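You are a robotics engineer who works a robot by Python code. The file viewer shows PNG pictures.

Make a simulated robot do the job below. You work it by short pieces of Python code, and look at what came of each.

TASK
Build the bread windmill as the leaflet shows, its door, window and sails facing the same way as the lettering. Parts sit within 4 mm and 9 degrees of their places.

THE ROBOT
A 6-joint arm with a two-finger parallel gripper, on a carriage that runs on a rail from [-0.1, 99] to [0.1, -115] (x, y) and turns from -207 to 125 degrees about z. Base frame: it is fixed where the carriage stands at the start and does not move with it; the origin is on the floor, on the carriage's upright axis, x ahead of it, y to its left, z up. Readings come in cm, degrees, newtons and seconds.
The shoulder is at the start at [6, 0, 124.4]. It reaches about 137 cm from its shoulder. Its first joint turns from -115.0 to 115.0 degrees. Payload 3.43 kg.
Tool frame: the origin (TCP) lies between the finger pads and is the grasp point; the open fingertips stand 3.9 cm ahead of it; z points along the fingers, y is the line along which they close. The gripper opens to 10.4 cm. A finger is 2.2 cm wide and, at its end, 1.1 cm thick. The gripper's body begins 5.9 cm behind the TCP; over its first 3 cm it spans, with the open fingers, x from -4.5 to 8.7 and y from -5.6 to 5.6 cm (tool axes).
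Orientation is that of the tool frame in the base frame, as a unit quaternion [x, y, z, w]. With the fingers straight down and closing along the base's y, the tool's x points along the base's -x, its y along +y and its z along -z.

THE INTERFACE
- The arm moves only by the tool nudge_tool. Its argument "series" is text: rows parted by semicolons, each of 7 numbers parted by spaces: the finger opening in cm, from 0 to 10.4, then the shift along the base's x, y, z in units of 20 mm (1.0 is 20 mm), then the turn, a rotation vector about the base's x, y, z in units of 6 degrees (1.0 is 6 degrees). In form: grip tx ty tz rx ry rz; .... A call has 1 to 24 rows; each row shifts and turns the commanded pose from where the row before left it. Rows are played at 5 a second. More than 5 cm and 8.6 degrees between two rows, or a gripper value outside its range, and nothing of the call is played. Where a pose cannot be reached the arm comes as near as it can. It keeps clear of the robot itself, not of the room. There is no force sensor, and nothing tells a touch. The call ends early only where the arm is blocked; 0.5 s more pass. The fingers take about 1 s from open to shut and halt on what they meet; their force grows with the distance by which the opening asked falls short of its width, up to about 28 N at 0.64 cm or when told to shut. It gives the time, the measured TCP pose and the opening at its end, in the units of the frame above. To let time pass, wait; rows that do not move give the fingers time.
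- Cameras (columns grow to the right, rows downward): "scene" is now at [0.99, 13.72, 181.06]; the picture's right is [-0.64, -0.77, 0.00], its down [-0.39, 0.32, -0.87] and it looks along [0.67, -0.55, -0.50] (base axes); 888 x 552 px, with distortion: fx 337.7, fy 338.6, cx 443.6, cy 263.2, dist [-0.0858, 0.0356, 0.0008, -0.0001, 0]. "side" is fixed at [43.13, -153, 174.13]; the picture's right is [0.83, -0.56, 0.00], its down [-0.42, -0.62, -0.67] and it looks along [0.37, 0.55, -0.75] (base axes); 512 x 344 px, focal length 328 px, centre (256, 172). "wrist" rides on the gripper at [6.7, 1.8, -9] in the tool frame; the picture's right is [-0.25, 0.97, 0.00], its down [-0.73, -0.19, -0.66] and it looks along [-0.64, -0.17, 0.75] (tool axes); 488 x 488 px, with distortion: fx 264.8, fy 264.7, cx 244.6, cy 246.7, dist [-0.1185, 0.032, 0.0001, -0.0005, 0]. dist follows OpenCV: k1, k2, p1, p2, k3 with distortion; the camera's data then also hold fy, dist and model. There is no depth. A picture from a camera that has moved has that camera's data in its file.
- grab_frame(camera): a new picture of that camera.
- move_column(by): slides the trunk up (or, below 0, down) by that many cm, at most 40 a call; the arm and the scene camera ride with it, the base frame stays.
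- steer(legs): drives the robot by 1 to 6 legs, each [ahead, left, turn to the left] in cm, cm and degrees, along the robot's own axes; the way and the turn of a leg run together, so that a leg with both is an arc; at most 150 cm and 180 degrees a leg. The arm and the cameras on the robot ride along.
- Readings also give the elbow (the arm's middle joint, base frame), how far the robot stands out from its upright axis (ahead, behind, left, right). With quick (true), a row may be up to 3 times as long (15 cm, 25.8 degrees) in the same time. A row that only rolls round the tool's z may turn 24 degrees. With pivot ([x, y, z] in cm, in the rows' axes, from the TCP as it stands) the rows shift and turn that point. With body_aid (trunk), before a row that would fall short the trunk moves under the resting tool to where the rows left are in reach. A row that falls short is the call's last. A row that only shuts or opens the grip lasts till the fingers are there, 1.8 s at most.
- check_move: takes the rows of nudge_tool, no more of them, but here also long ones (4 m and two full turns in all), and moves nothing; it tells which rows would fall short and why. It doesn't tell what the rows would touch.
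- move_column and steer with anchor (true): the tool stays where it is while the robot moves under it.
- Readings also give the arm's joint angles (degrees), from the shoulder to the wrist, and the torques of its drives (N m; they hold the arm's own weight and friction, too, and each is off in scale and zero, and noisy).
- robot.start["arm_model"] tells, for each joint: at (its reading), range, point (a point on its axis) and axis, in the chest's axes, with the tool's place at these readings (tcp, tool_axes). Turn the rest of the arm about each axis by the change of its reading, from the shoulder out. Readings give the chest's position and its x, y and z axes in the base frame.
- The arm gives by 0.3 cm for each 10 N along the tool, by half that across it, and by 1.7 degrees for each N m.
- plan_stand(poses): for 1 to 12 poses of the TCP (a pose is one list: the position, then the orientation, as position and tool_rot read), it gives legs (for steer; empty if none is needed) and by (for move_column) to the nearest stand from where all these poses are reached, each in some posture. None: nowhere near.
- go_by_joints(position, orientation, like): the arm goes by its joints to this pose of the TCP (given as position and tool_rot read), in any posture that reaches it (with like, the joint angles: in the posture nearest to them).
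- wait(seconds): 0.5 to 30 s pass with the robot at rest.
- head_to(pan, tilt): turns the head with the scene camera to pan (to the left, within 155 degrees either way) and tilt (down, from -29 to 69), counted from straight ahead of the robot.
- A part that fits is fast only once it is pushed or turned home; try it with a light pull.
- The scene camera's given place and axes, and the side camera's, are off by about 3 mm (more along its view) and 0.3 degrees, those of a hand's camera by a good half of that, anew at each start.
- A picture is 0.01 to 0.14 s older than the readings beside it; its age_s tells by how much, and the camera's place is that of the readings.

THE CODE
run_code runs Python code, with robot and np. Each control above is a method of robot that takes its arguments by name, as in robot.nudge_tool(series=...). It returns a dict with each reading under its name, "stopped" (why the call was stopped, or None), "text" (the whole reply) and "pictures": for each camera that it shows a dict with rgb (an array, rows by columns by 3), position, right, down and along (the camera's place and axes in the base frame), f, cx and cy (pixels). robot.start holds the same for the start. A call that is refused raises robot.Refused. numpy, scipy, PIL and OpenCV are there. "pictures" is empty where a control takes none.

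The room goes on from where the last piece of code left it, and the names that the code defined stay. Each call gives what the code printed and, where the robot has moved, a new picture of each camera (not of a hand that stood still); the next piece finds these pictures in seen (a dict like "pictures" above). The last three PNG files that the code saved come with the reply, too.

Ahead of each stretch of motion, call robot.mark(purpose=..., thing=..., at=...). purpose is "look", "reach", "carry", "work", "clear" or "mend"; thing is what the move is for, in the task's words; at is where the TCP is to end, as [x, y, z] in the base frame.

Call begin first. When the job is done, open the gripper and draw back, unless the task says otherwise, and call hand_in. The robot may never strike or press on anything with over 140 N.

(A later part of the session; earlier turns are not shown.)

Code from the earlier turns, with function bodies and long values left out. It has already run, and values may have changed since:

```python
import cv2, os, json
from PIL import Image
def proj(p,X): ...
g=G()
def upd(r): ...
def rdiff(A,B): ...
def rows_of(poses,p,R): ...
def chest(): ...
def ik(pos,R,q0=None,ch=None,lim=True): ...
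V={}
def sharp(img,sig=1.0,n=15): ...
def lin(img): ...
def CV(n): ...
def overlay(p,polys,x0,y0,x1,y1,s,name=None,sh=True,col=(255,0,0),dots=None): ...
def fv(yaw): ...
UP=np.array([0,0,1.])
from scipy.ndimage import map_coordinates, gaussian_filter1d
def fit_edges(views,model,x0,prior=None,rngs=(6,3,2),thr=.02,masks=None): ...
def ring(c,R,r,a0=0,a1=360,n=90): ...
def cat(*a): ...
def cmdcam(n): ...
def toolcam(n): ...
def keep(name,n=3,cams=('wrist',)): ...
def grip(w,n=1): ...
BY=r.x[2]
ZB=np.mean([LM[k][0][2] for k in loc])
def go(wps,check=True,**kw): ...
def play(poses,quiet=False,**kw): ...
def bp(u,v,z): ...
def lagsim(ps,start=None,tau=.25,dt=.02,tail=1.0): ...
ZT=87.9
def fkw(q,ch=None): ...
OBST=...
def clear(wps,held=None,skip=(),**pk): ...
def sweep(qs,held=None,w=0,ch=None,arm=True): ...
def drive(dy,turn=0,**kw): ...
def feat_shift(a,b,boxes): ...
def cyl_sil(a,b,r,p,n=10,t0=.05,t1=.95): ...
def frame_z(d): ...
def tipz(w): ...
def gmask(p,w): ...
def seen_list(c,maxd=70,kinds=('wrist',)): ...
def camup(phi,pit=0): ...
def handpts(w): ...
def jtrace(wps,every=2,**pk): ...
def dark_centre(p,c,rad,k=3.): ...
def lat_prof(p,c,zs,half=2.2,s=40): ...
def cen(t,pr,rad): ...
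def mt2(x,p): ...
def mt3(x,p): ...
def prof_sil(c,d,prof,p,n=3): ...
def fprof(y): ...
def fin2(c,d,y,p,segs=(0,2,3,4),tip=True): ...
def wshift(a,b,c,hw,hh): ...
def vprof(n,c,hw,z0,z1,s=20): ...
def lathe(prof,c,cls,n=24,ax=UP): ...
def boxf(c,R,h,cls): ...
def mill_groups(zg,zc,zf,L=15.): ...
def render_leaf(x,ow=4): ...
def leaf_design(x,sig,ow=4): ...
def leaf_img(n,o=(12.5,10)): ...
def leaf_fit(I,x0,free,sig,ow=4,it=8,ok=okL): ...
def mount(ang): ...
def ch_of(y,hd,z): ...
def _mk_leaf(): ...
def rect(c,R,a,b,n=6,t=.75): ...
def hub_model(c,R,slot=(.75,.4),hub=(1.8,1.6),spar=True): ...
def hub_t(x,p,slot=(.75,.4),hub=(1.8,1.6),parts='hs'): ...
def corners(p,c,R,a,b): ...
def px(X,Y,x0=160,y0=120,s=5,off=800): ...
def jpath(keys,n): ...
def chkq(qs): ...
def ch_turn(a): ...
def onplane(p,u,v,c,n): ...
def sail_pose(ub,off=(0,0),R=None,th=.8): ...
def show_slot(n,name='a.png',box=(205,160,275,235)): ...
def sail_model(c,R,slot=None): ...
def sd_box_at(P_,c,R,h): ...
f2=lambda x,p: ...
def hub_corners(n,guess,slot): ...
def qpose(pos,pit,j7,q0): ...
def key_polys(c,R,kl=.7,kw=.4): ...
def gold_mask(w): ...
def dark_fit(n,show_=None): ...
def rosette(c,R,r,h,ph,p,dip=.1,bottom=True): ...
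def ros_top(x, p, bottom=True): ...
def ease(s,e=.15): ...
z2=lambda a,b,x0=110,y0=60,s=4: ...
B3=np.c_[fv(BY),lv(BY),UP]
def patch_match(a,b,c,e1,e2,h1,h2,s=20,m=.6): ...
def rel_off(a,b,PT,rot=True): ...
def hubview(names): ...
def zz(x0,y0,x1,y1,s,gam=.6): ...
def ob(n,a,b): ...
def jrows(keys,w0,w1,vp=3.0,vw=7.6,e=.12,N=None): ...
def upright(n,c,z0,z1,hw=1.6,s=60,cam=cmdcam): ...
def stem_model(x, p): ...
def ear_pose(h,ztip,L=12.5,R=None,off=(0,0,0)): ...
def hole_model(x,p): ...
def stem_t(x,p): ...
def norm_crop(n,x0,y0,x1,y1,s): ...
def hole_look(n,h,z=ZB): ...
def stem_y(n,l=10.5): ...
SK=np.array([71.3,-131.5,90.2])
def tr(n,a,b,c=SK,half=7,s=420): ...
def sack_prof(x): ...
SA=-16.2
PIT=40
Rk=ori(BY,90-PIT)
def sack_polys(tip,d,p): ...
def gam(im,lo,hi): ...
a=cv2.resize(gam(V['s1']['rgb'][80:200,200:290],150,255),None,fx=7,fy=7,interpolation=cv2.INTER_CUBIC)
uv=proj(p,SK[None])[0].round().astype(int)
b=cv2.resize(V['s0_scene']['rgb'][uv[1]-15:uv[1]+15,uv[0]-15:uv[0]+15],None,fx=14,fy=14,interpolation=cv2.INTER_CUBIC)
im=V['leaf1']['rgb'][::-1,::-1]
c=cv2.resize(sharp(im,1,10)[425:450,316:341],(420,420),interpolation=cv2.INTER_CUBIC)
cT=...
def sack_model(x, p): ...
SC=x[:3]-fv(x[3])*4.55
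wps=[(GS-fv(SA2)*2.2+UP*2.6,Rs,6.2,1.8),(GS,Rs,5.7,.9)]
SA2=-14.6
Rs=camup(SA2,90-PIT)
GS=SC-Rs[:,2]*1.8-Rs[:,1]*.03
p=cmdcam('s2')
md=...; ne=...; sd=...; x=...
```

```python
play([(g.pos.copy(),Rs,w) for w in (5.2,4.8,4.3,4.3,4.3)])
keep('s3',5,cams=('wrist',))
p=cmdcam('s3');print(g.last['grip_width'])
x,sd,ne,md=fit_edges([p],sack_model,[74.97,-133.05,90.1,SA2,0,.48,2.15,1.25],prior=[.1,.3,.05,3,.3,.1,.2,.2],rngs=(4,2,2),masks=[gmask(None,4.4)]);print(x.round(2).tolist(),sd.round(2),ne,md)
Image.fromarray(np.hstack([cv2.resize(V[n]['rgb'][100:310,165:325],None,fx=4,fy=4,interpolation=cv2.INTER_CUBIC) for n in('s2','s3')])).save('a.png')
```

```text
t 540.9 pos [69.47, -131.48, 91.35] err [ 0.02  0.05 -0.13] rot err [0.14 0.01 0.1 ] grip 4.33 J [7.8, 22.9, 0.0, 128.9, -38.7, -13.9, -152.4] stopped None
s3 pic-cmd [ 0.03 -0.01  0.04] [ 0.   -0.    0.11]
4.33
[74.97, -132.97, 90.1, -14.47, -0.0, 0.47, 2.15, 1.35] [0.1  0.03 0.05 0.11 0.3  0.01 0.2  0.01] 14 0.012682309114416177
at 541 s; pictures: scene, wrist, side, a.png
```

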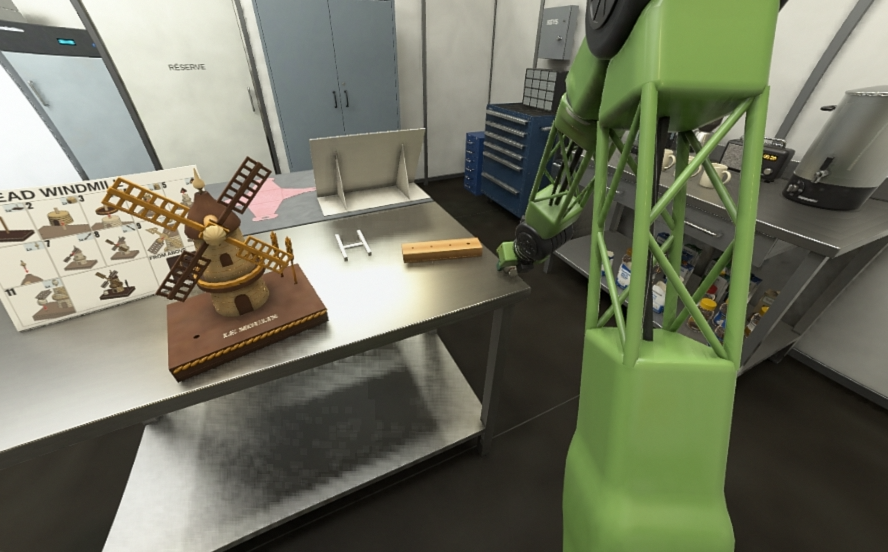

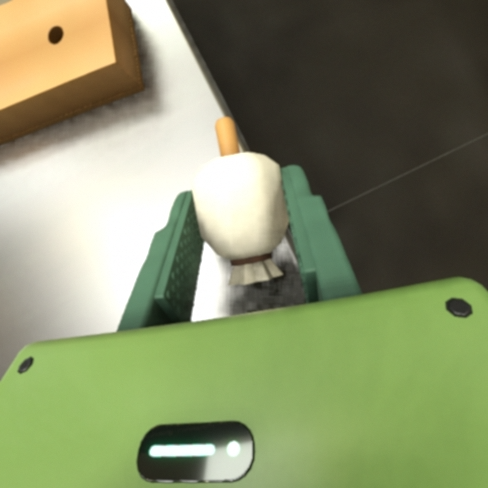

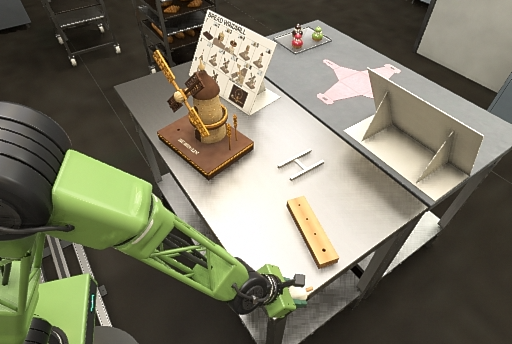

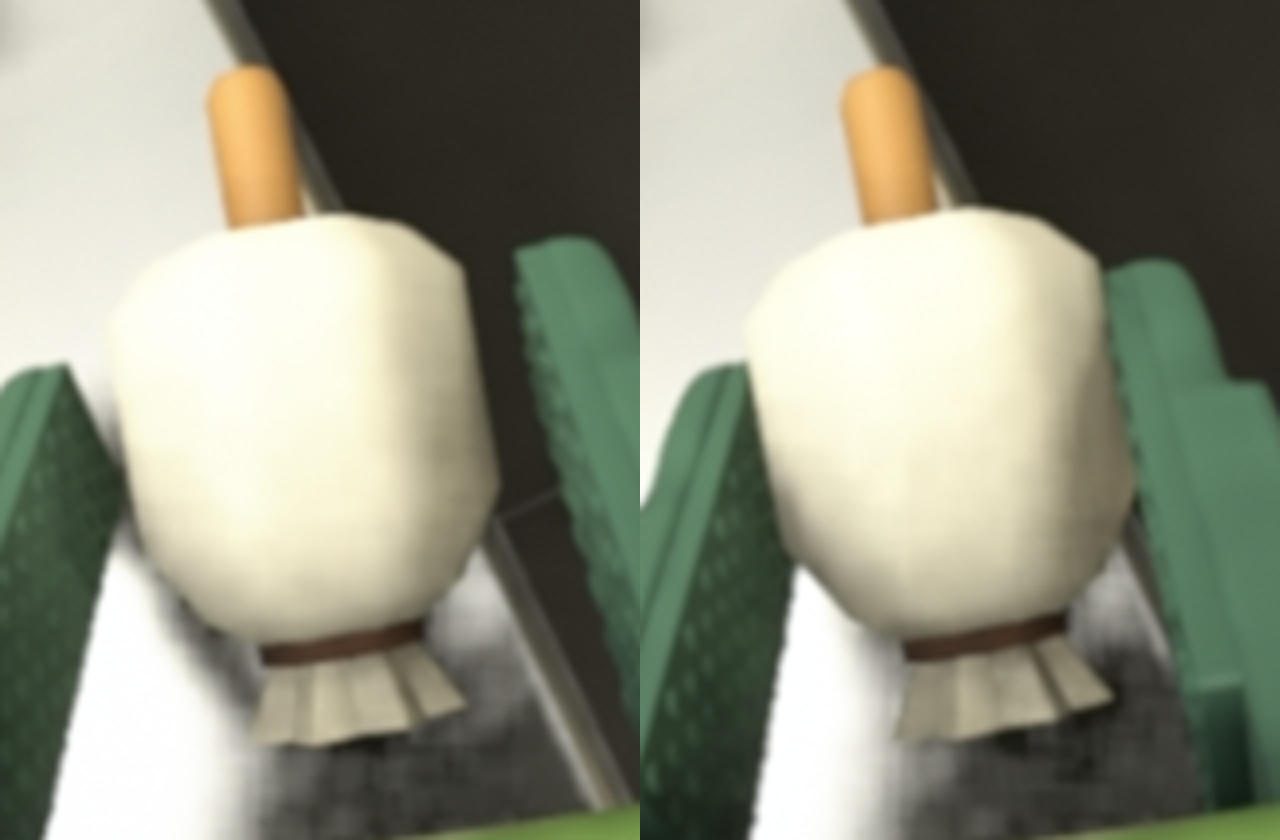

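```python
grip(3.99,2)
keep('s4',5,cams=('wrist',))
p=cmdcam('s4');print(g.last['grip_width'])
x,sd,ne,md=fit_edges([p],sack_model,[74.97,-133.0,90.1,SA2,0,.48,2.15,1.25],prior=[.1,.3,.05,3,.3,.1,.2,.2],rngs=(4,2,2),masks=[gmask(None,4.3)]);print(x.round(2).tolist(),sd.round(2),ne,md)
Image.fromarray(np.hstack([cv2.resize(V[n]['rgb'][100:310,165:325],None,fx=4,fy=4,interpolation=cv2.INTER_CUBIC) for n in('s3','s4')])).save('a.png')
```

```text
t 541.7 pos [69.47, -131.49, 91.35] err [ 0.02  0.04 -0.13] rot err [0.14 0.01 0.1 ] grip 3.89 J [7.8, 22.9, 0.0, 128.9, -38.7, -13.9, -152.4] stopped None
s4 pic-cmd [ 0.03 -0.01  0.03] [0.01 0.   0.11]
3.89
[74.97, -132.93, 90.1, -14.17, 0.0, 0.42, 2.15, 1.22] [0.1  0.03 0.05 0.12 0.3  0.01 0.2  0.01] 15 0.04261313117280743
at 542 s; pictures: scene, wrist, side, a.png
```

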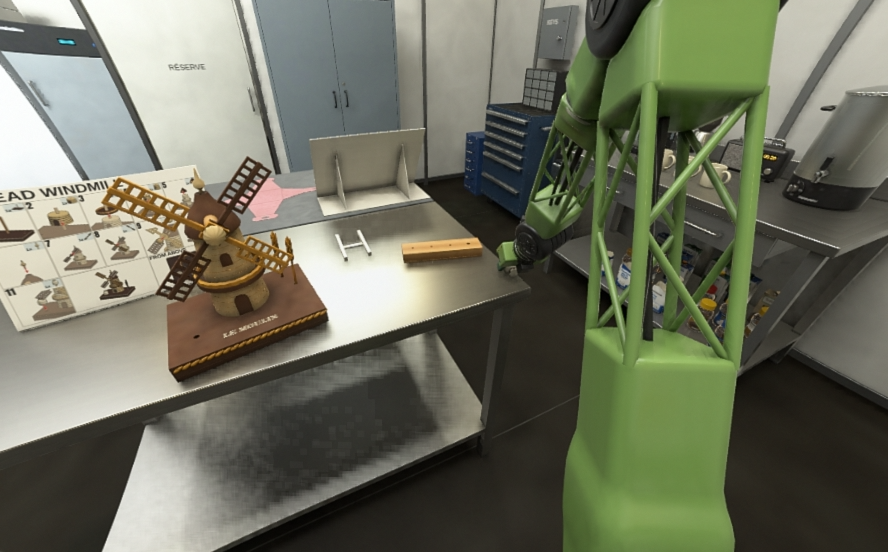

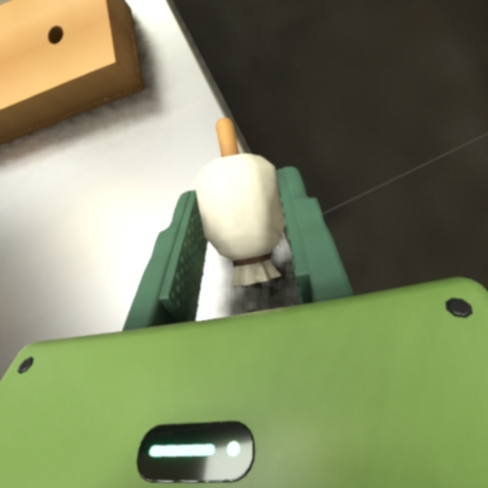

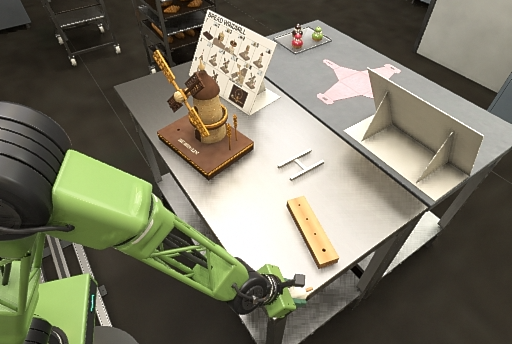

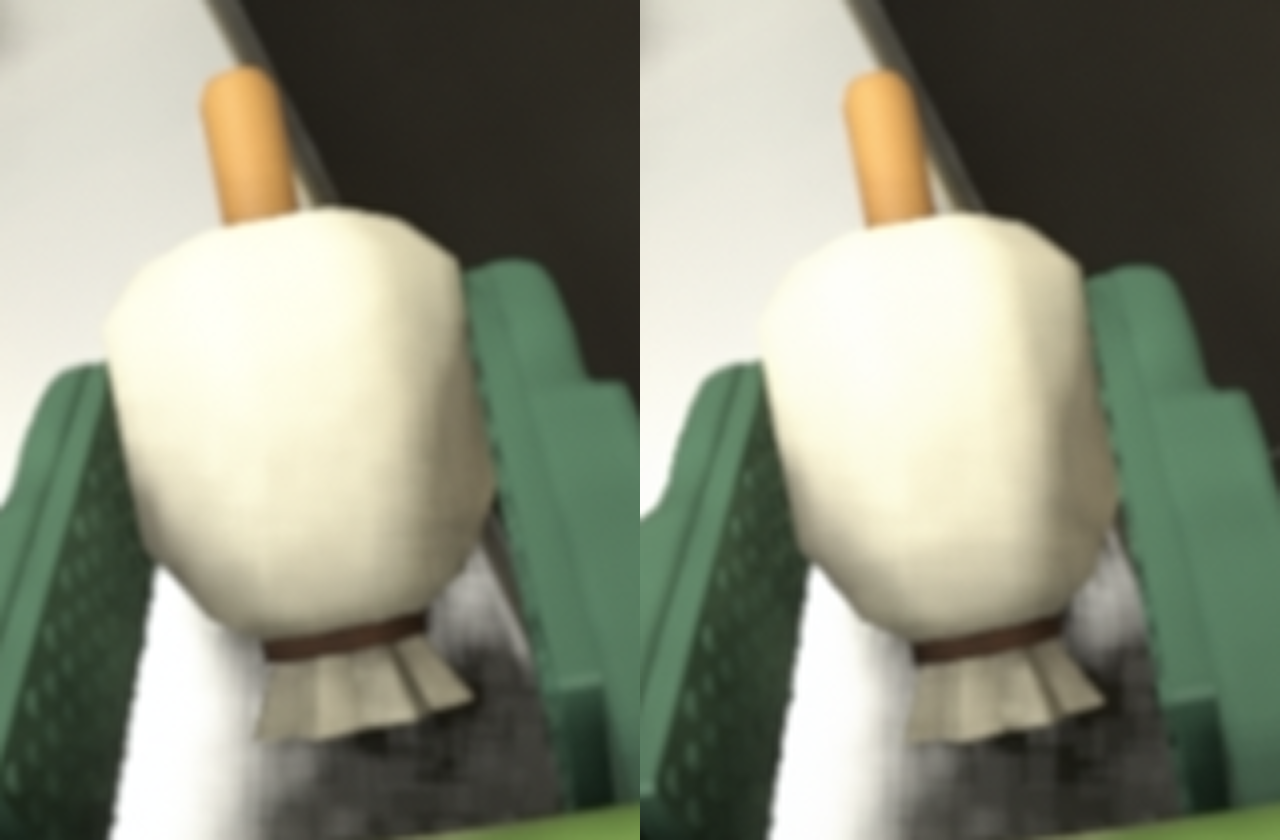

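```python
def gap_meas(n):
    tc=toolcam(n);w=V[n]['w'];t=tipz(w);L=np.log(lin(V[n]['rgb'])+.01);out=[]
    G=L[...,1]-.5*(L[...,0]+L[...,2])
    for s in(-1,1):
        ys=np.arange(.3,2.4,.01);pr=0
        for z in np.linspace(t-4.6,t-3.4,7):
            uv=proj(tc,np.c_[np.full(len(ys),1.1),s*(w/2+ys+.4),np.full(len(ys),z)]);pr=pr+map_coordinates(G,uv.T[::-1],order=1)
        gd=gaussian_filter1d(pr,4,order=1);out.append(w/2+.4+ys[np.argmin(gd)])
    return out
ASK={'q2':2.4,'q11':2.6,'r1':2.7,'r8':3.0,'p9':4.4,'q0':4.4,'q1':4.4,'s0':6.2,'s1':6.2,'s2':5.7,'p1':3.08,'q3':1.15,'q4':1.56,'r2':1.56,'s3':4.3,'s4':3.99}
for n,a in ASK.items():
    o=gap_meas(n);print(n,a,V[n]['w'],np.round(o,2),'sum-asked %.2f sum-read %.2f'%(sum(o)-a,sum(o)-V[n]['w']))
```

```text
q2 2.4 2.45 [2.53 2.61] sum-asked 2.73 sum-read 2.68
q11 2.6 2.54 [2.55 2.63] sum-asked 2.58 sum-read 2.64
r1 2.7 2.62 [2.66 2.71] sum-asked 2.67 sum-read 2.75
r8 3.0 2.99 [2.81 2.91] sum-asked 2.71 sum-read 2.72
p9 4.4 4.36 [3.53 3.58] sum-asked 2.71 sum-read 2.75
q0 4.4 4.36 [3.48 3.63] sum-asked 2.71 sum-read 2.75
q1 4.4 4.36 [3.5  3.53] sum-asked 2.63 sum-read 2.67
s0 6.2 6.18 [4.38 4.44] sum-asked 2.62 sum-read 2.64
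s1 6.2 6.18 [4.38 4.52] sum-asked 2.70 sum-read 2.72
s2 5.7 5.79 [4.2  4.35] sum-asked 2.85 sum-read 2.76
p1 3.08 3.29 [2.92 3.08] sum-asked 2.91 sum-read 2.70
q3 1.15 1.68 [2.09 2.17] sum-asked 3.11 sum-read 2.58
q4 1.56 1.7 [2.14 2.24] sum-asked 2.82 sum-read 2.68
r2 1.56 1.78 [2.17 2.26] sum-asked 2.87 sum-read 2.65
s3 4.3 4.33 [3.46 3.6 ] sum-asked 2.75 sum-read 2.72
s4 3.99 3.89 [3.26 3.4 ] sum-asked 2.66 sum-read 2.76
at 542 s; pictures: none, as the robot has not moved
```

```python
r=robot.wait(seconds=2);upd(r);print(r['grip_width'],r['joint torques'])
keep('s5',5,cams=('wrist',))
p=cmdcam('s5');print(sum(gap_meas('s5'))-2.7)
x,sd,ne,md=fit_edges([p],sack_model,[74.97,-133.0,90.1,SA2,0,.45,2.15,1.25],prior=[.1,.3,.05,3,.3,.1,.2,.2],rngs=(4,2,2),masks=[gmask(None,4.)]);print(x.round(3).tolist(),ne,md)
Image.fromarray(np.hstack([cv2.resize(V[n]['rgb'][100:310,165:325],None,fx=4,fy=4,interpolation=cv2.INTER_CUBIC) for n in('s4','s5')])).save('a.png')
```

```text
3.87 [1.69, -44.2, -0.43, -8.17, -0.22, -0.85, 0.07]
s5 pic-cmd [ 0.03 -0.02  0.03] [0.   0.01 0.11]
3.920000000000001
[74.971, -132.96, 90.1, -15.227, -0.0, 0.422, 2.15, 1.336] 14 0.062308268609859
at 544 s; pictures: scene, wrist, side, a.png
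```

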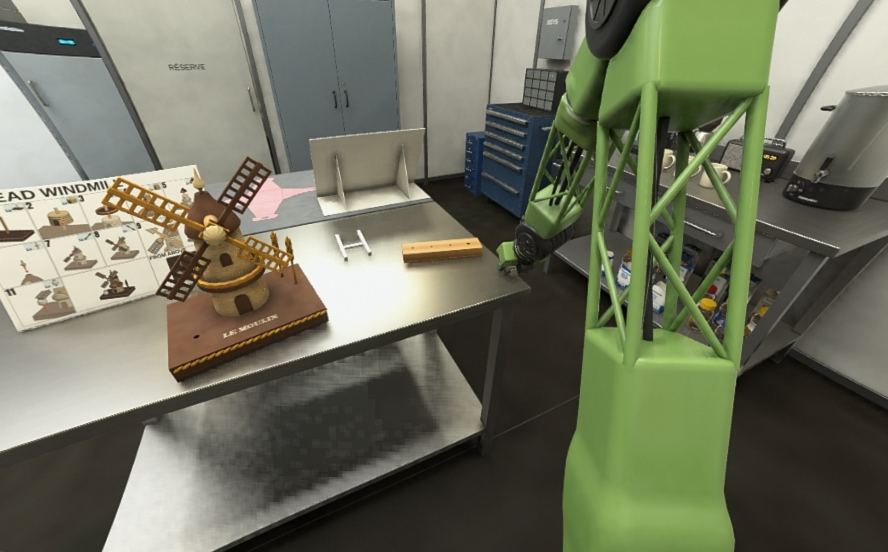

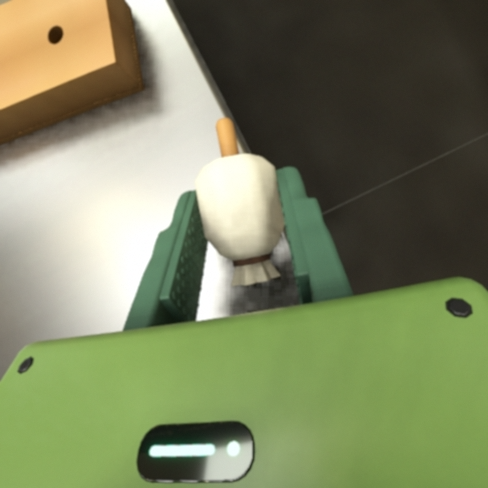

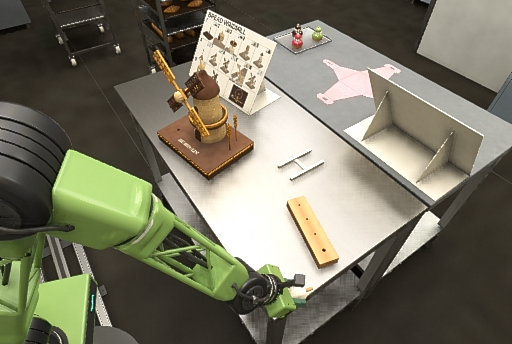

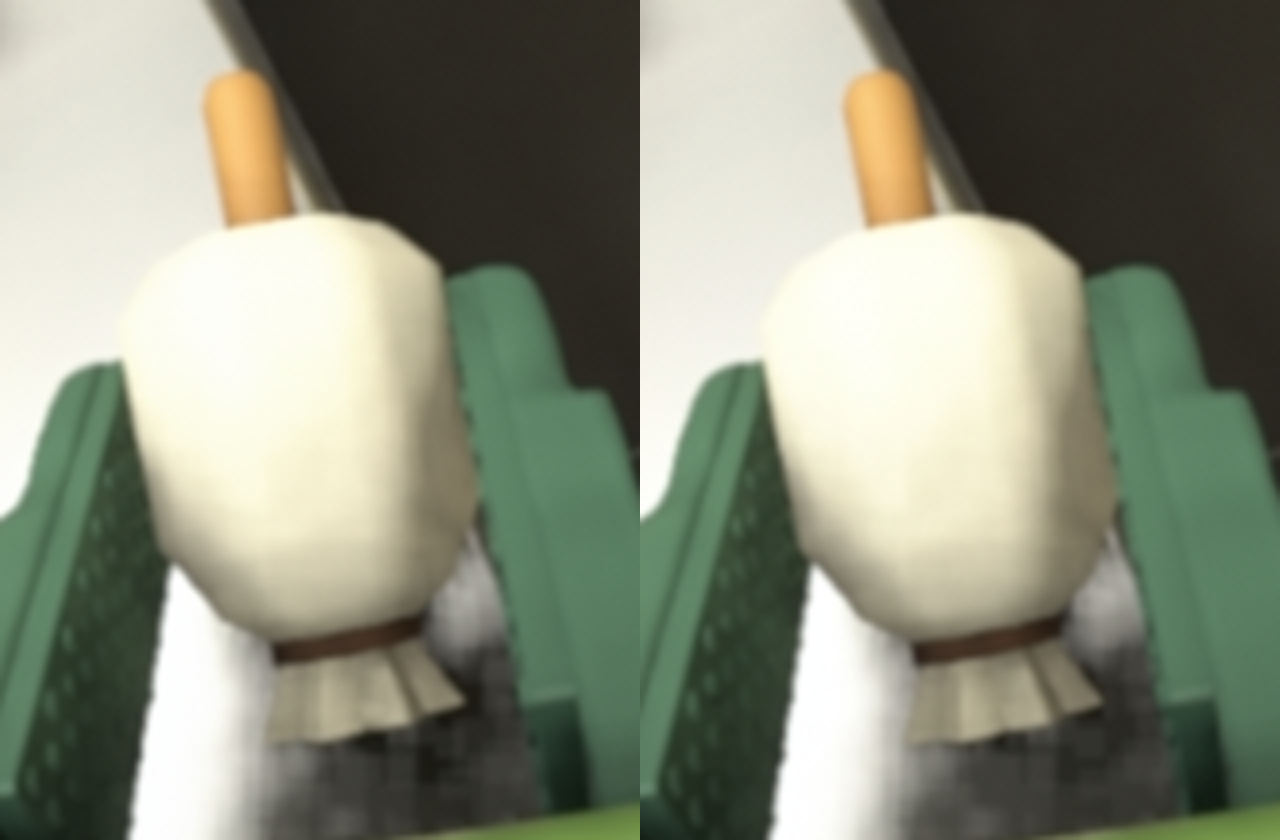

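```python
grip(3.67,2)
keep('s6',5,cams=('wrist',))
p=cmdcam('s6');print(g.last['grip_width'],sum(gap_meas('s6'))-2.7)
x,sd,ne,md=fit_edges([p],sack_model,[74.97,-132.95,90.1,SA2,0,.42,2.15,1.2],prior=[.1,.3,.05,3,.3,.1,.2,.2],rngs=(4,2,2),masks=[gmask(None,3.8)]);print(x.round(3).tolist(),ne,md)
Image.fromarray(np.hstack([cv2.resize(V[n]['rgb'][100:310,165:325],None,fx=4,fy=4,interpolation=cv2.INTER_CUBIC) for n in('s5','s6')])).save('a.png')
```

```text
t 544.5 pos [69.47, -131.49, 91.33] err [ 0.02  0.04 -0.15] rot err [0.14 0.01 0.1 ] grip 3.75 J [7.8, 22.9, 0.0, 128.9, -38.7, -13.9, -152.4] stopped None
s6 pic-cmd [ 0.03 -0.01  0.02] [0.01 0.01 0.11]
3.75 3.7600000000000007
[74.97, -132.947, 90.1, -14.733, 0.001, 0.401, 2.15, 1.22] 14 0.02925449557323391
at 545 s; pictures: scene, wrist, side, a.png
```

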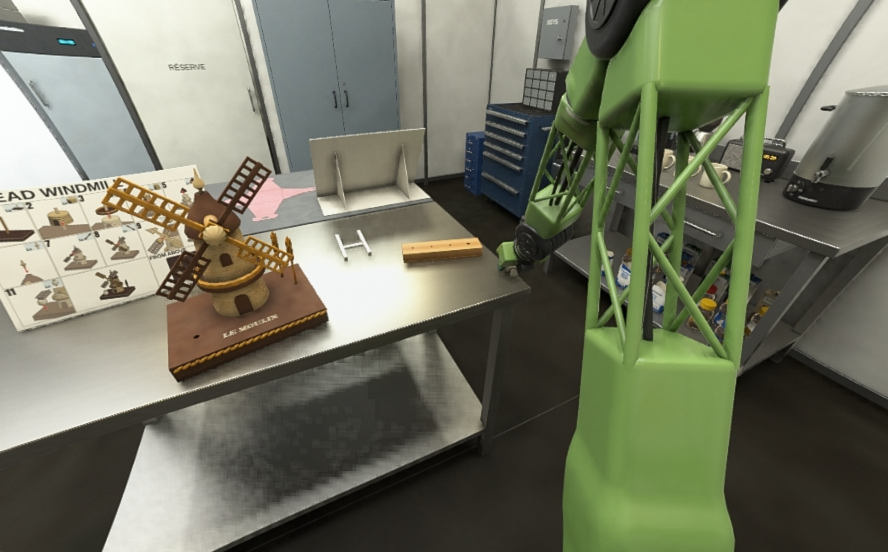

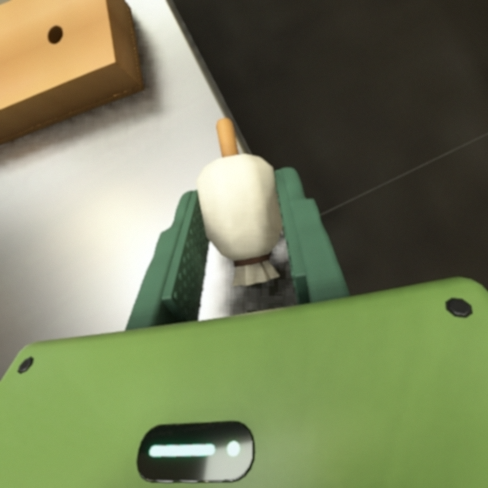

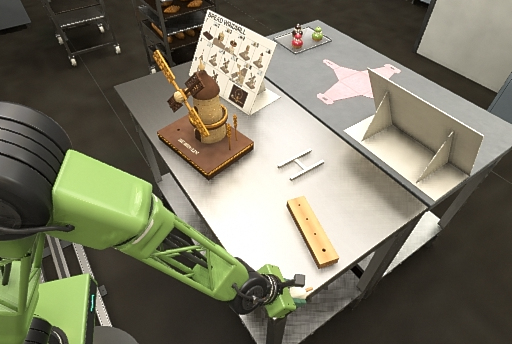

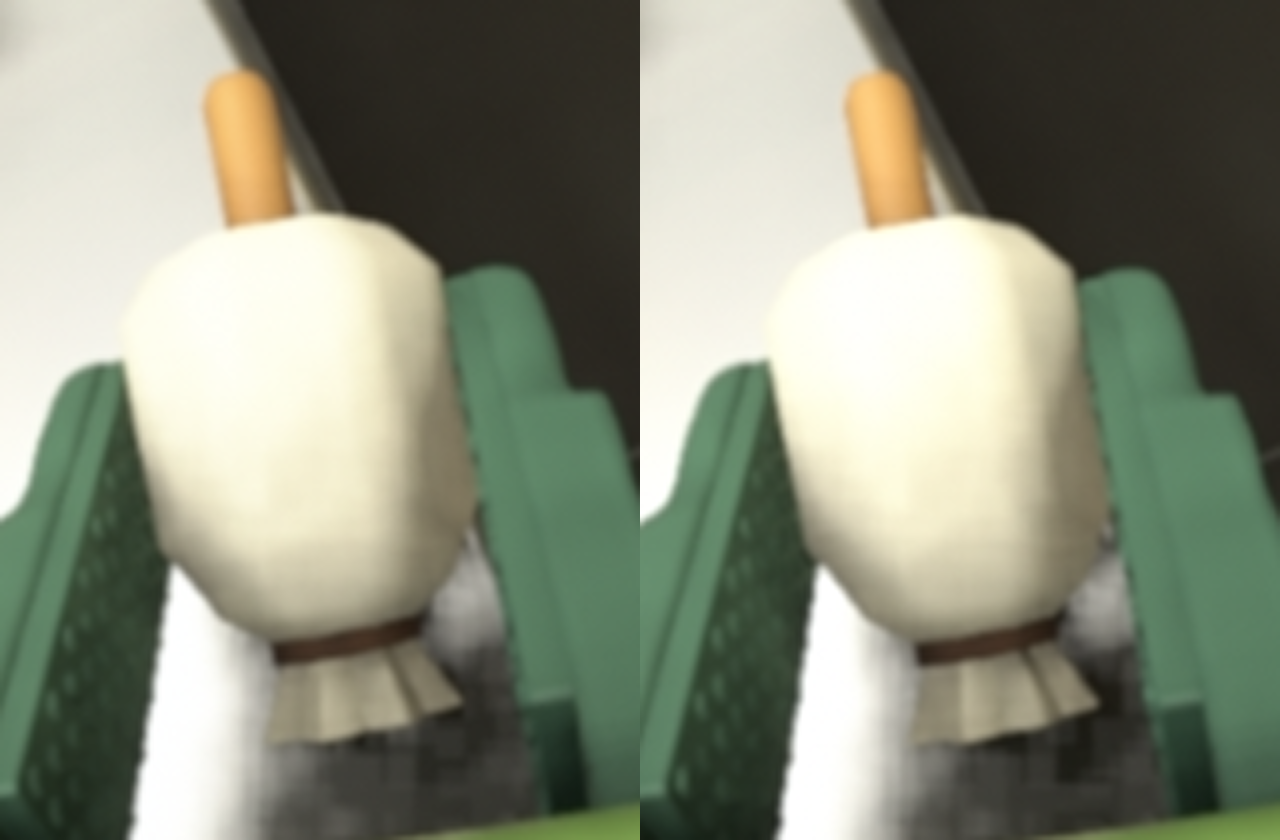

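```python
TIPS=Rs.T@(np.array([75.02,-132.96,90.1])-g.pos);dS=Rs.T@fv(SA2);print(TIPS,dS,Rk@dS)
Fs=frame_z(dS)
HELDS=np.vstack([ring(TIPS-dS*s,Fs,r,n=10)[0] for s,r in((0,.5),(2.3,1.5),(3,2.25),(5.7,2.25),(8.25,1.4))])
def sack_pose(h,ztip,R=None,off=(0,0,0)):
    R=Rk if R is None else R
    return np.array([h[0],h[1],ztip])+np.array(off)-R@TIPS
hL=bp(-7.52,10.1,ZB)
cz=chest()[0][2];chP=ch_of(-76,13,cz)
Pv=sack_pose(hL-fv(BY)*7.8,ZB+1.6);print(Pv)
qV,e=ik(Pv,Rk,[0,12,0,140,0,-25,0],chP);qP,e2=ik(sack_pose(hL,ZB-2.3),Rk,qV,chP);print(qV.round(1),e,qP.round(1),e2)
qn,_=ik(g.pos,g.R,g.last['joint angles'])
q1,_=ik(g.pos+UP*2.2+np.array([0,.6,0]),Rs,qn)
q2=np.array([4.5,16.5,0,132,-30,-13,-125.]);q3=np.array([.5,14,0,137,-8,-19,-55.])
qs=jpath([qn,q1,q2,q3,qV],20)
for q in qs:
    p,R=fkw(q);print(q[[0,1,3,4,5,6]].round(1),p.round(1),(p+R@TIPS).round(1))
OBST.pop('sack',None)
_=sweep(qs[2:],HELDS,3.8)
x_,y_,h_=g.last['robot x, y, heading']
chs=[ch_of(y_+(-76-y_)*t,h_+(13-h_)*t,cz) for t in np.linspace(0,1,24)]
_=sweep([qV]*24,HELDS,3.8,chs)
print([(fkw(qV,c)[0]+fkw(qV,c)[1]@TIPS).round(1)[:2].tolist() for c in chs[::3]])
```

```text
[ 3.52 -0.02  4.75] [ 0.77 -0.    0.64] [ 0. -0. -1.]
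[ 63.55 -59.48  99.25]
[ -3.3  10.8   0.  141.   11.1 -22.1  -6.8] 1.3692177984244683e-06 [ -2.4  18.8   0.  135.    8.7 -23.9  -5. ] 2.9509186848983357e-07
[   8.    22.9  128.8  -38.1  -13.9 -153. ] [  69.5 -131.5   91.5] [  75.  -133.    90.1]
[   7.6   21.6  128.1  -43.6  -12.  -148.3] [  69.5 -131.2   93. ] [  75.  -132.5   91.6]
[   7.1   20.4  128.2  -43.8  -11.7 -143.3] [  69.4 -130.5   94.5] [  74.9 -132.1   93.1]
[   6.4   19.   129.1  -40.6  -12.  -138.4] [  68.9 -129.4   95.6] [  74.3 -131.4   94.3]
[   5.6   17.7  130.4  -36.   -12.4 -133.2] [  68.2 -128.1   96.4] [  73.4 -130.7   95.1]
[   4.8   16.8  131.6  -31.4  -12.8 -127.5] [  67.5 -127.    96.8] [  72.4 -130.1   95.4]
[   4.1   16.2  132.5  -28.1  -13.3 -120.8] [  67.1 -126.2   97. ] [  71.6 -129.7   95.5]
[   3.6   15.8  133.2  -25.1  -13.9 -112.9] [  66.8 -125.5   97.2] [  71.  -129.4   95.4]
[   3.1   15.5  133.8  -22.3  -14.7 -104.2] [  66.6 -125.    97.3] [  70.3 -129.1   95.2]
[  2.6  15.2 134.5 -19.6 -15.6 -94.7] [  66.4 -124.4   97.4] [  69.6 -128.7   94.9]
[  2.1  15.  135.1 -16.9 -16.5 -85. ] [  66.3 -124.    97.5] [  68.9 -128.3   94.5]
[  1.6  14.7 135.7 -14.2 -17.4 -75.1] [  66.1 -123.5   97.7] [  68.3 -127.8   94.2]
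[  1.1  14.4 136.3 -11.4 -18.2 -65.5] [  65.9 -123.1   97.8] [  67.6 -127.1   93.8]
[  0.6  14.1 136.9  -8.5 -18.9 -56.4] [  65.6 -122.7   97.9] [  67.  -126.4   93.5]
[  0.   13.6 137.6  -5.4 -19.5 -47.9] [  65.2 -122.2   98.1] [  66.3 -125.5   93.3]
[ -0.6  13.2 138.2  -2.3 -20.1 -39.4] [  64.7 -121.8   98.3] [  65.7 -124.5   93.2]
[ -1.2  12.6 138.9   1.  -20.6 -31.1] [  64.3 -121.3   98.5] [  65.2 -123.5   93.1]
[ -1.9  12.1 139.6   4.3 -21.2 -22.9] [  63.7 -120.9   98.8] [  64.7 -122.5   93.2]
[ -2.6  11.5 140.3   7.6 -21.6 -14.8] [  63.1 -120.4   99. ] [  64.2 -121.5   93.3]
[ -3.3  10.8 141.   11.1 -22.1  -6.8] [  62.5 -120.    99.3] [  63.7 -120.5   93.5]
{'table': (3.0, 0), 'holder': (6.3, 0), 'legs': (5.9, 0)}
{'table': (5.6, 0), 'base': (1.6, 21), 'post': (13.1, 20), 't1': (8.1, 20), 't2': (8.7, 20), 'cap': (10.3, 20), 'legs': (9.8, 0), 'gallery': (6.7, 20), 'dsail': (4.5, 23), 'gsail': (5.1, 16), 'button': (9.2, 20), 'ear2': (13.2, 15)}
[[63.6, -120.6], [65.0, -112.7], [66.1, -104.7], [66.7, -96.7], [67.0, -88.7], [66.9, -80.6], [66.5, -72.5], [65.7, -64.5]]
at 545 s; pictures: none, as the robot has not moved
```

```python
ps=jrows([qn,q1,q2,q3,qV],g.grip,g.grip,vp=1.6,vw=8.0,e=.1,N=24)
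R_=rows_of(ps,g.pos,g.R);M=np.array([[float(a) for a in r.split()] for r in R_]);print(np.linalg.norm(M[:,1:4],axis=1).max()*2,np.linalg.norm(M[:,4:],axis=1).max()*6)
t=robot.check_move(series='; '.join(R_))['text'];print(t[:100])
sim=lagsim(ps,dt=.05);print([round(float(OBST['table'](p+np.vstack([handpts(3.8),HELDS])@R.T).min()),2) for t_,p,R in sim[:40:3]])
if 'every row' in t and np.linalg.norm(M[:,4:],axis=1).max()*6<8.55:
    robot.mark(purpose='carry',thing='sack',at=[float(x) for x in sack_pose(hL,ZB-2.3).round(1)])
    play(ps)
    keep('s7',4,cams=('wrist','side'))
    Image.fromarray(np.hstack([cv2.resize(V[n]['rgb'][100:310,165:325],None,fx=4,fy=4,interpolation=cv2.INTER_CUBIC) for n in('s6','s7')])).save('a.png')
```

```text
1.8222227745256616 9.506121903278961
every row is in reach
[0.06, 0.16, 0.45, 1.02, 1.89, 2.8, 3.62, 4.28, 4.78, 5.09, 5.17, 5.2, 5.22, 5.24]
at 545 s; pictures: scene, wrist, side
```

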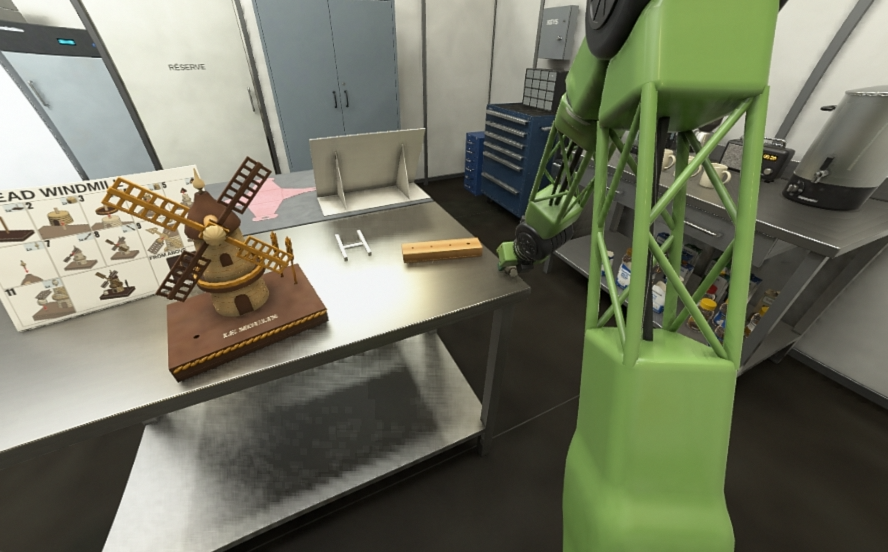

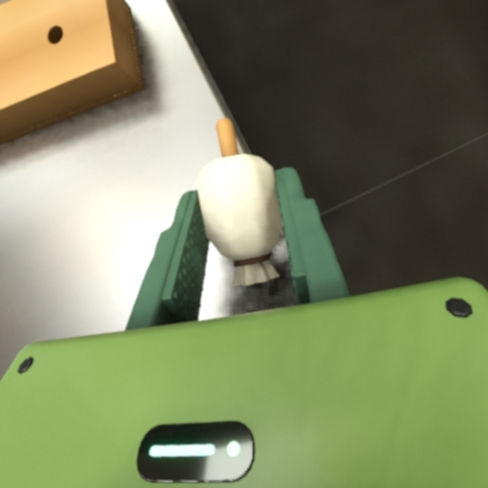

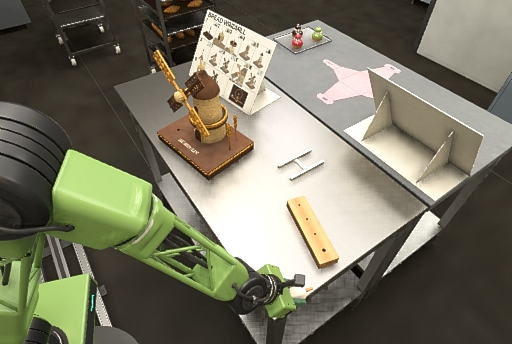

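```python
robot.mark(purpose='carry',thing='sack',at=[float(x) for x in sack_pose(hL,ZB-2.3).round(1)])
go([(g.pos+UP*2.5+np.array([0,1.0,0]),Rs,None,.9)],sm=1)
keep('s7',4,cams=('wrist',))
print(feat_shift('s6','s7',[(236,250,272,280),(220,124,232,150)]))
Image.fromarray(np.hstack([cv2.resize(V[n]['rgb'][100:310,165:325],None,fx=4,fy=4,interpolation=cv2.INTER_CUBIC) for n in('s6','s7')])).save('a.png')
```

```text
t 545.8 pos [69.54, -130.61, 93.93] err [ 0.09 -0.08 -0.05] rot err [ 0.21 -0.    0.24] grip 3.75 J [6.9, 20.8, 0.0, 128.1, -45.1, -11.5, -145.1] stopped None
s7 pic-cmd [ 0.21 -0.08 -0.05] [0.01 0.08 0.13]
[array([0.07, 0.07]), array([0.03, 0.11])]
at 546 s; pictures: scene, wrist, side, a.png
```

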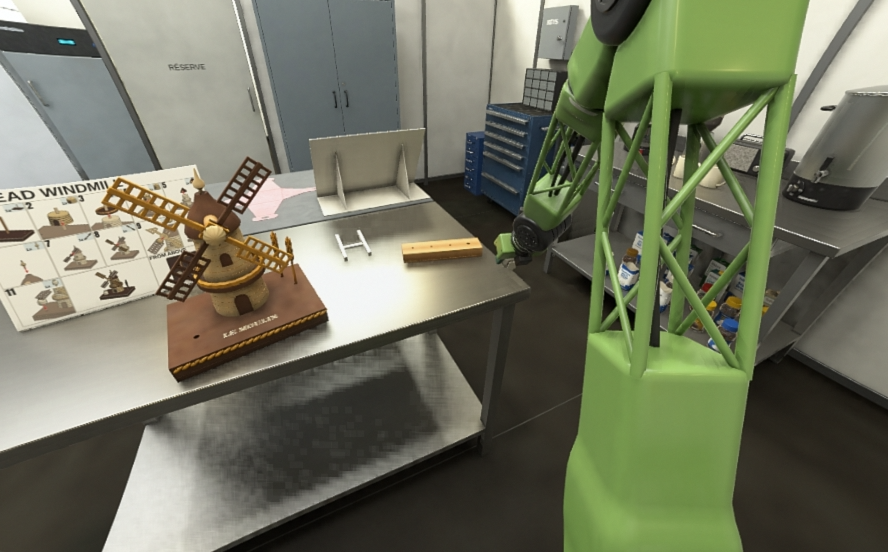

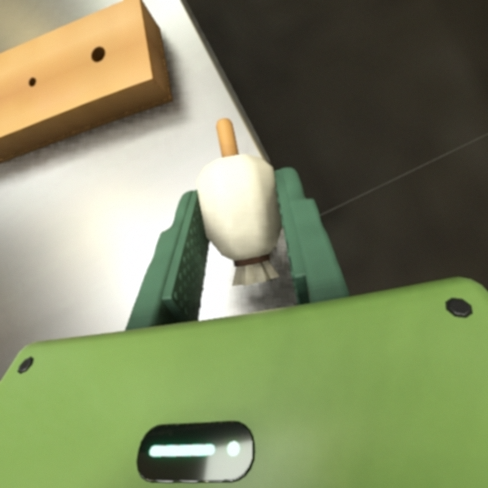

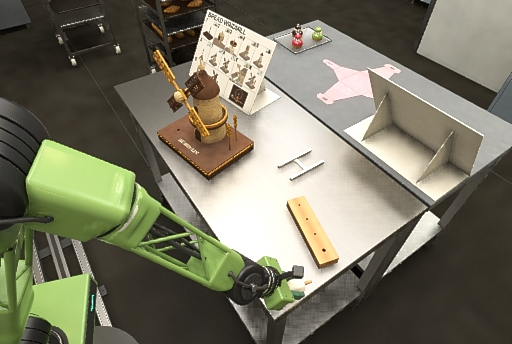

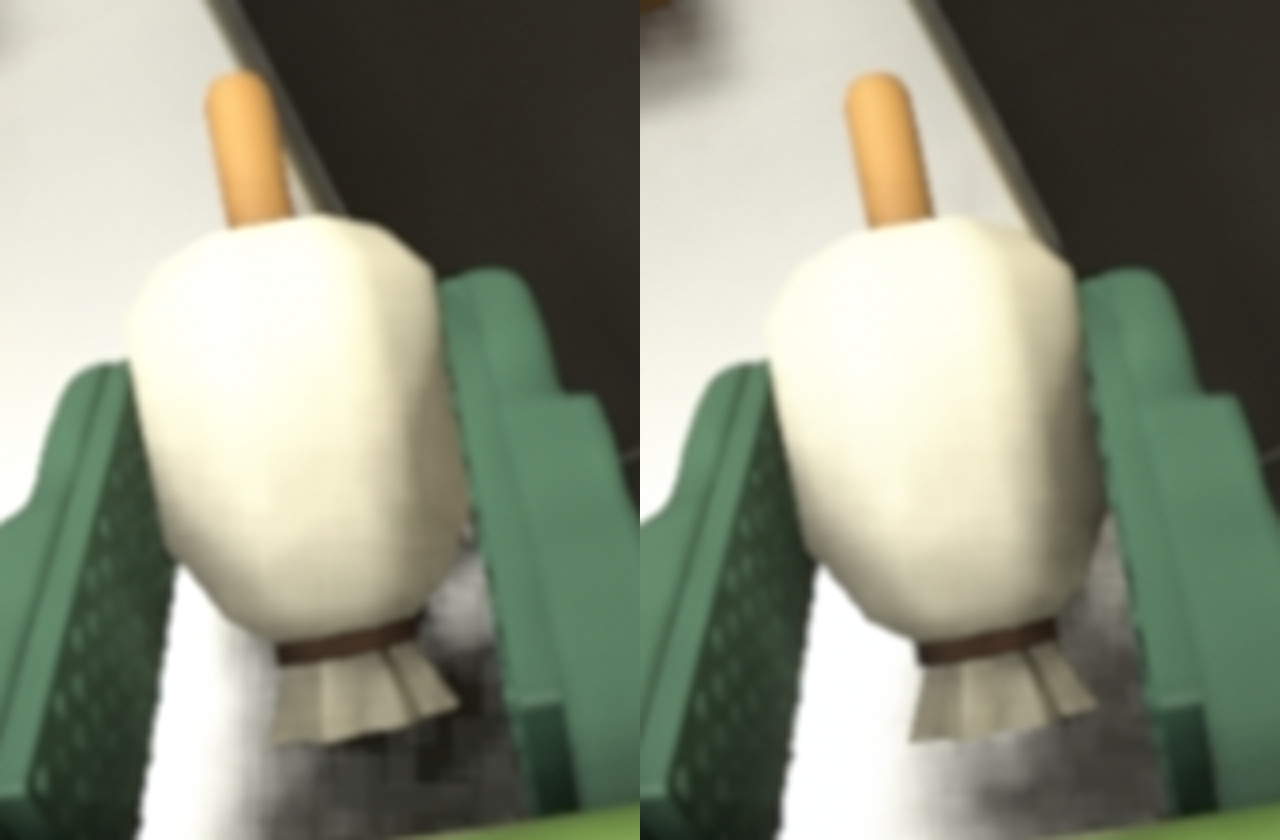

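```python
qn,_=ik(g.pos,g.R,g.last['joint angles'])
q2=np.array([4.3,16.8,0,131.5,-32,-13,-115.])
ps=jrows([qn,q2,q3,qV],g.grip,g.grip,vp=2.5,vw=8.2,e=.07,N=24)
R_=rows_of(ps,g.pos,g.R);M=np.array([[float(a) for a in r.split()] for r in R_]);mr=np.linalg.norm(M[:,4:],axis=1).max()*6;print(np.linalg.norm(M[:,1:4],axis=1).max()*2,mr)
t=robot.check_move(series='; '.join(R_))['text'];print(t[:100])
sim=lagsim(ps,dt=.05);mc=min(float(OBST['table'](p+np.vstack([handpts(3.8),HELDS])@R.T).min()) for t_,p,R in sim);print(mc)
if 'every row' in t and mr<8.58 and mc>2:
    play(ps)
    keep('s8',4,cams=('wrist','side'))
    fs=feat_shift('s7','s8',[(236,250,272,280),(220,124,232,150)]);print(fs)
    Image.fromarray(np.hstack([cv2.resize(V[n]['rgb'][100:310,165:325],None,fx=4,fy=4,interpolation=cv2.INTER_CUBIC) for n in('s7','s8')])).save('a.png')
```

```text
1.1728526932228105 8.553032325438739
every row is in reach
2.560122838335886
t 551.1 pos [62.43, -119.88, 99.31] err [-0.04  0.09  0.06] rot err [-0.14  0.24  0.06] grip 3.75 J [-3.6, 10.8, 0.0, 141.0, 12.1, -21.9, -7.8] stopped None
s8 pic-cmd [ 0.03 -0.12 -0.06] [-0.16  0.28  0.07]
[array([-1.95,  4.89]), None]
at 551 s; pictures: scene, wrist, side, a.png
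```

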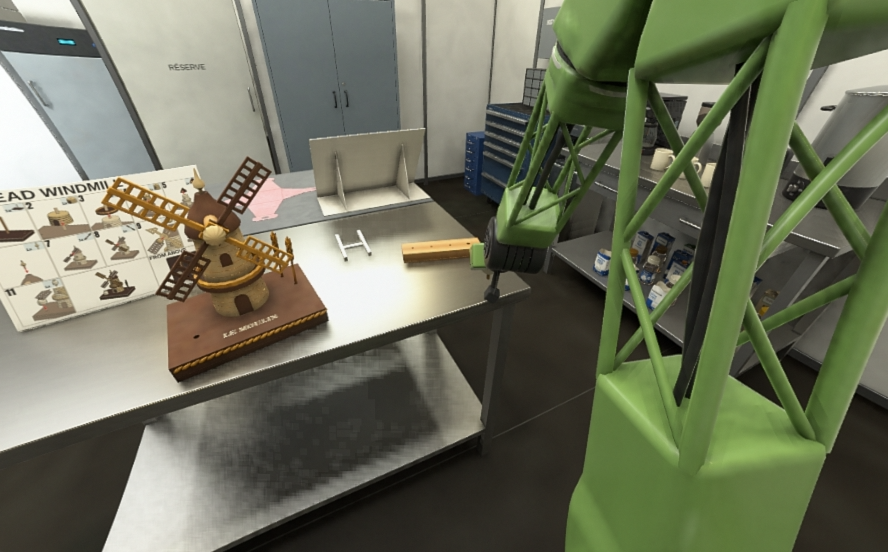

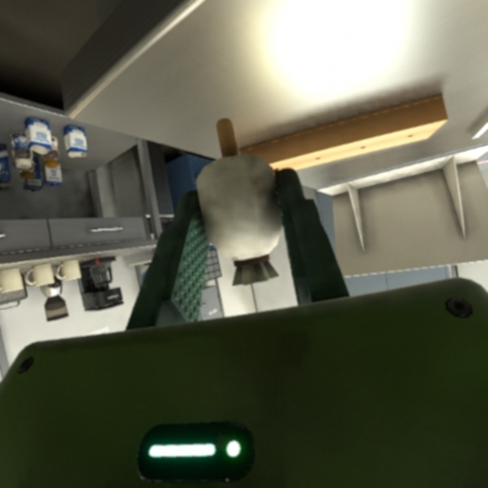

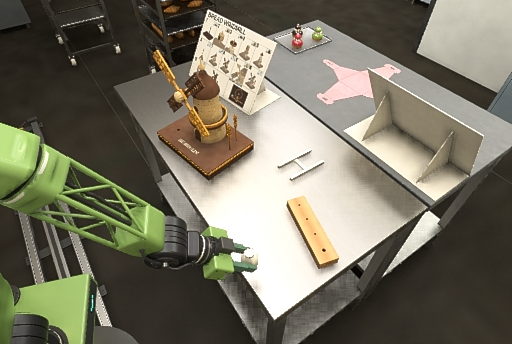

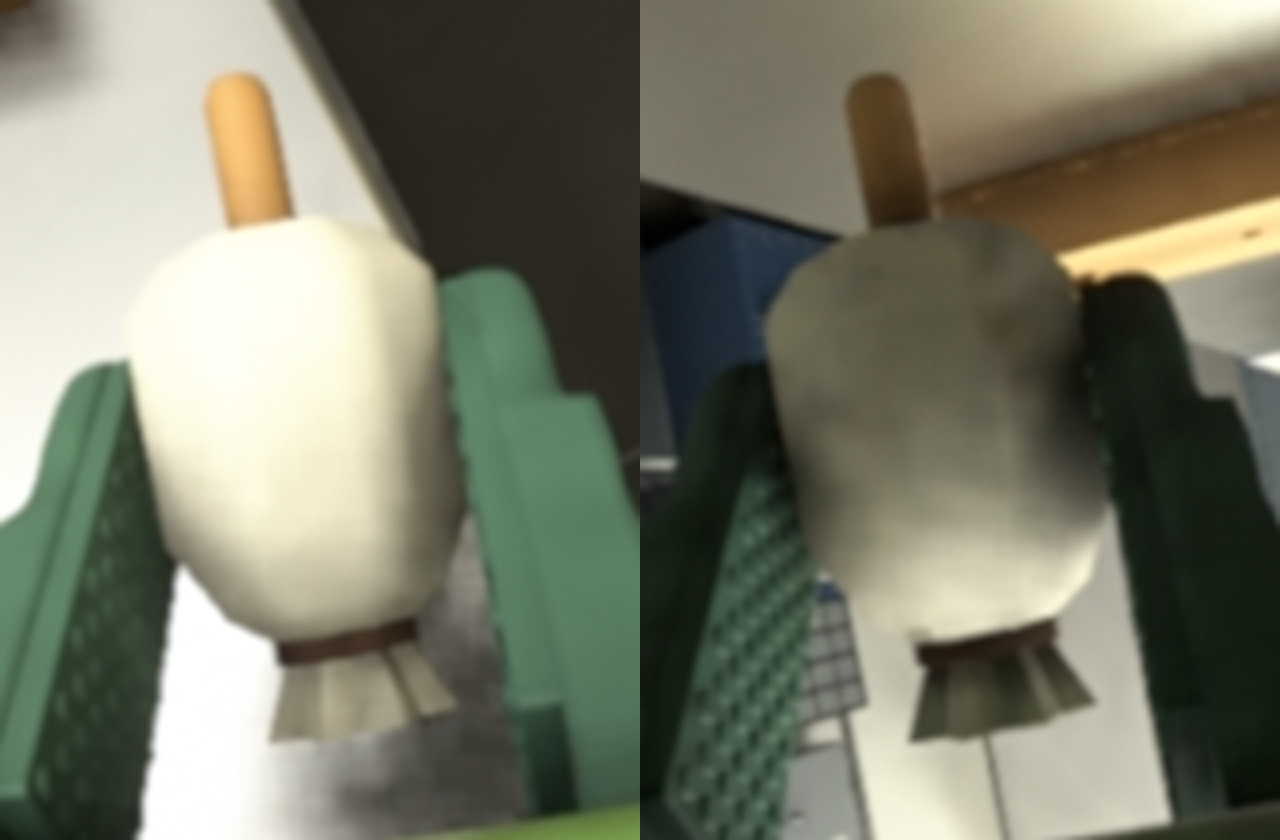

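```python
x_,y_,h_=g.last['robot x, y, heading']
drive(-76-y_,13-h_)
print(((g.pos+g.R@TIPS-bp(0,0,0))@B3).round(2),rdiff(g.R,Rk))
keep('s9',5,cams=('wrist','side','scene'))
p=cmdcam('s9')
Image.fromarray(overlay(p,[ring(hL,np.eye(3),.55,n=24)[0]]+sack_polys(g.pos+g.R@TIPS,-(g.R@dS),p)[:2],120,60,360,300,4)).save('a.png')
```

```text
drive [0.03, -76.3, 12.4] [63.76, -60.29, 99.3] None 3.75 
[-15.3    9.21  93.54] [ 0.36 -0.23  0.64]
s9 pic-cmd [ 0.11 -0.16 -0.03] [ 0.05 -0.03  0.17]
at 553 s; pictures: scene, wrist, side, a.png
```

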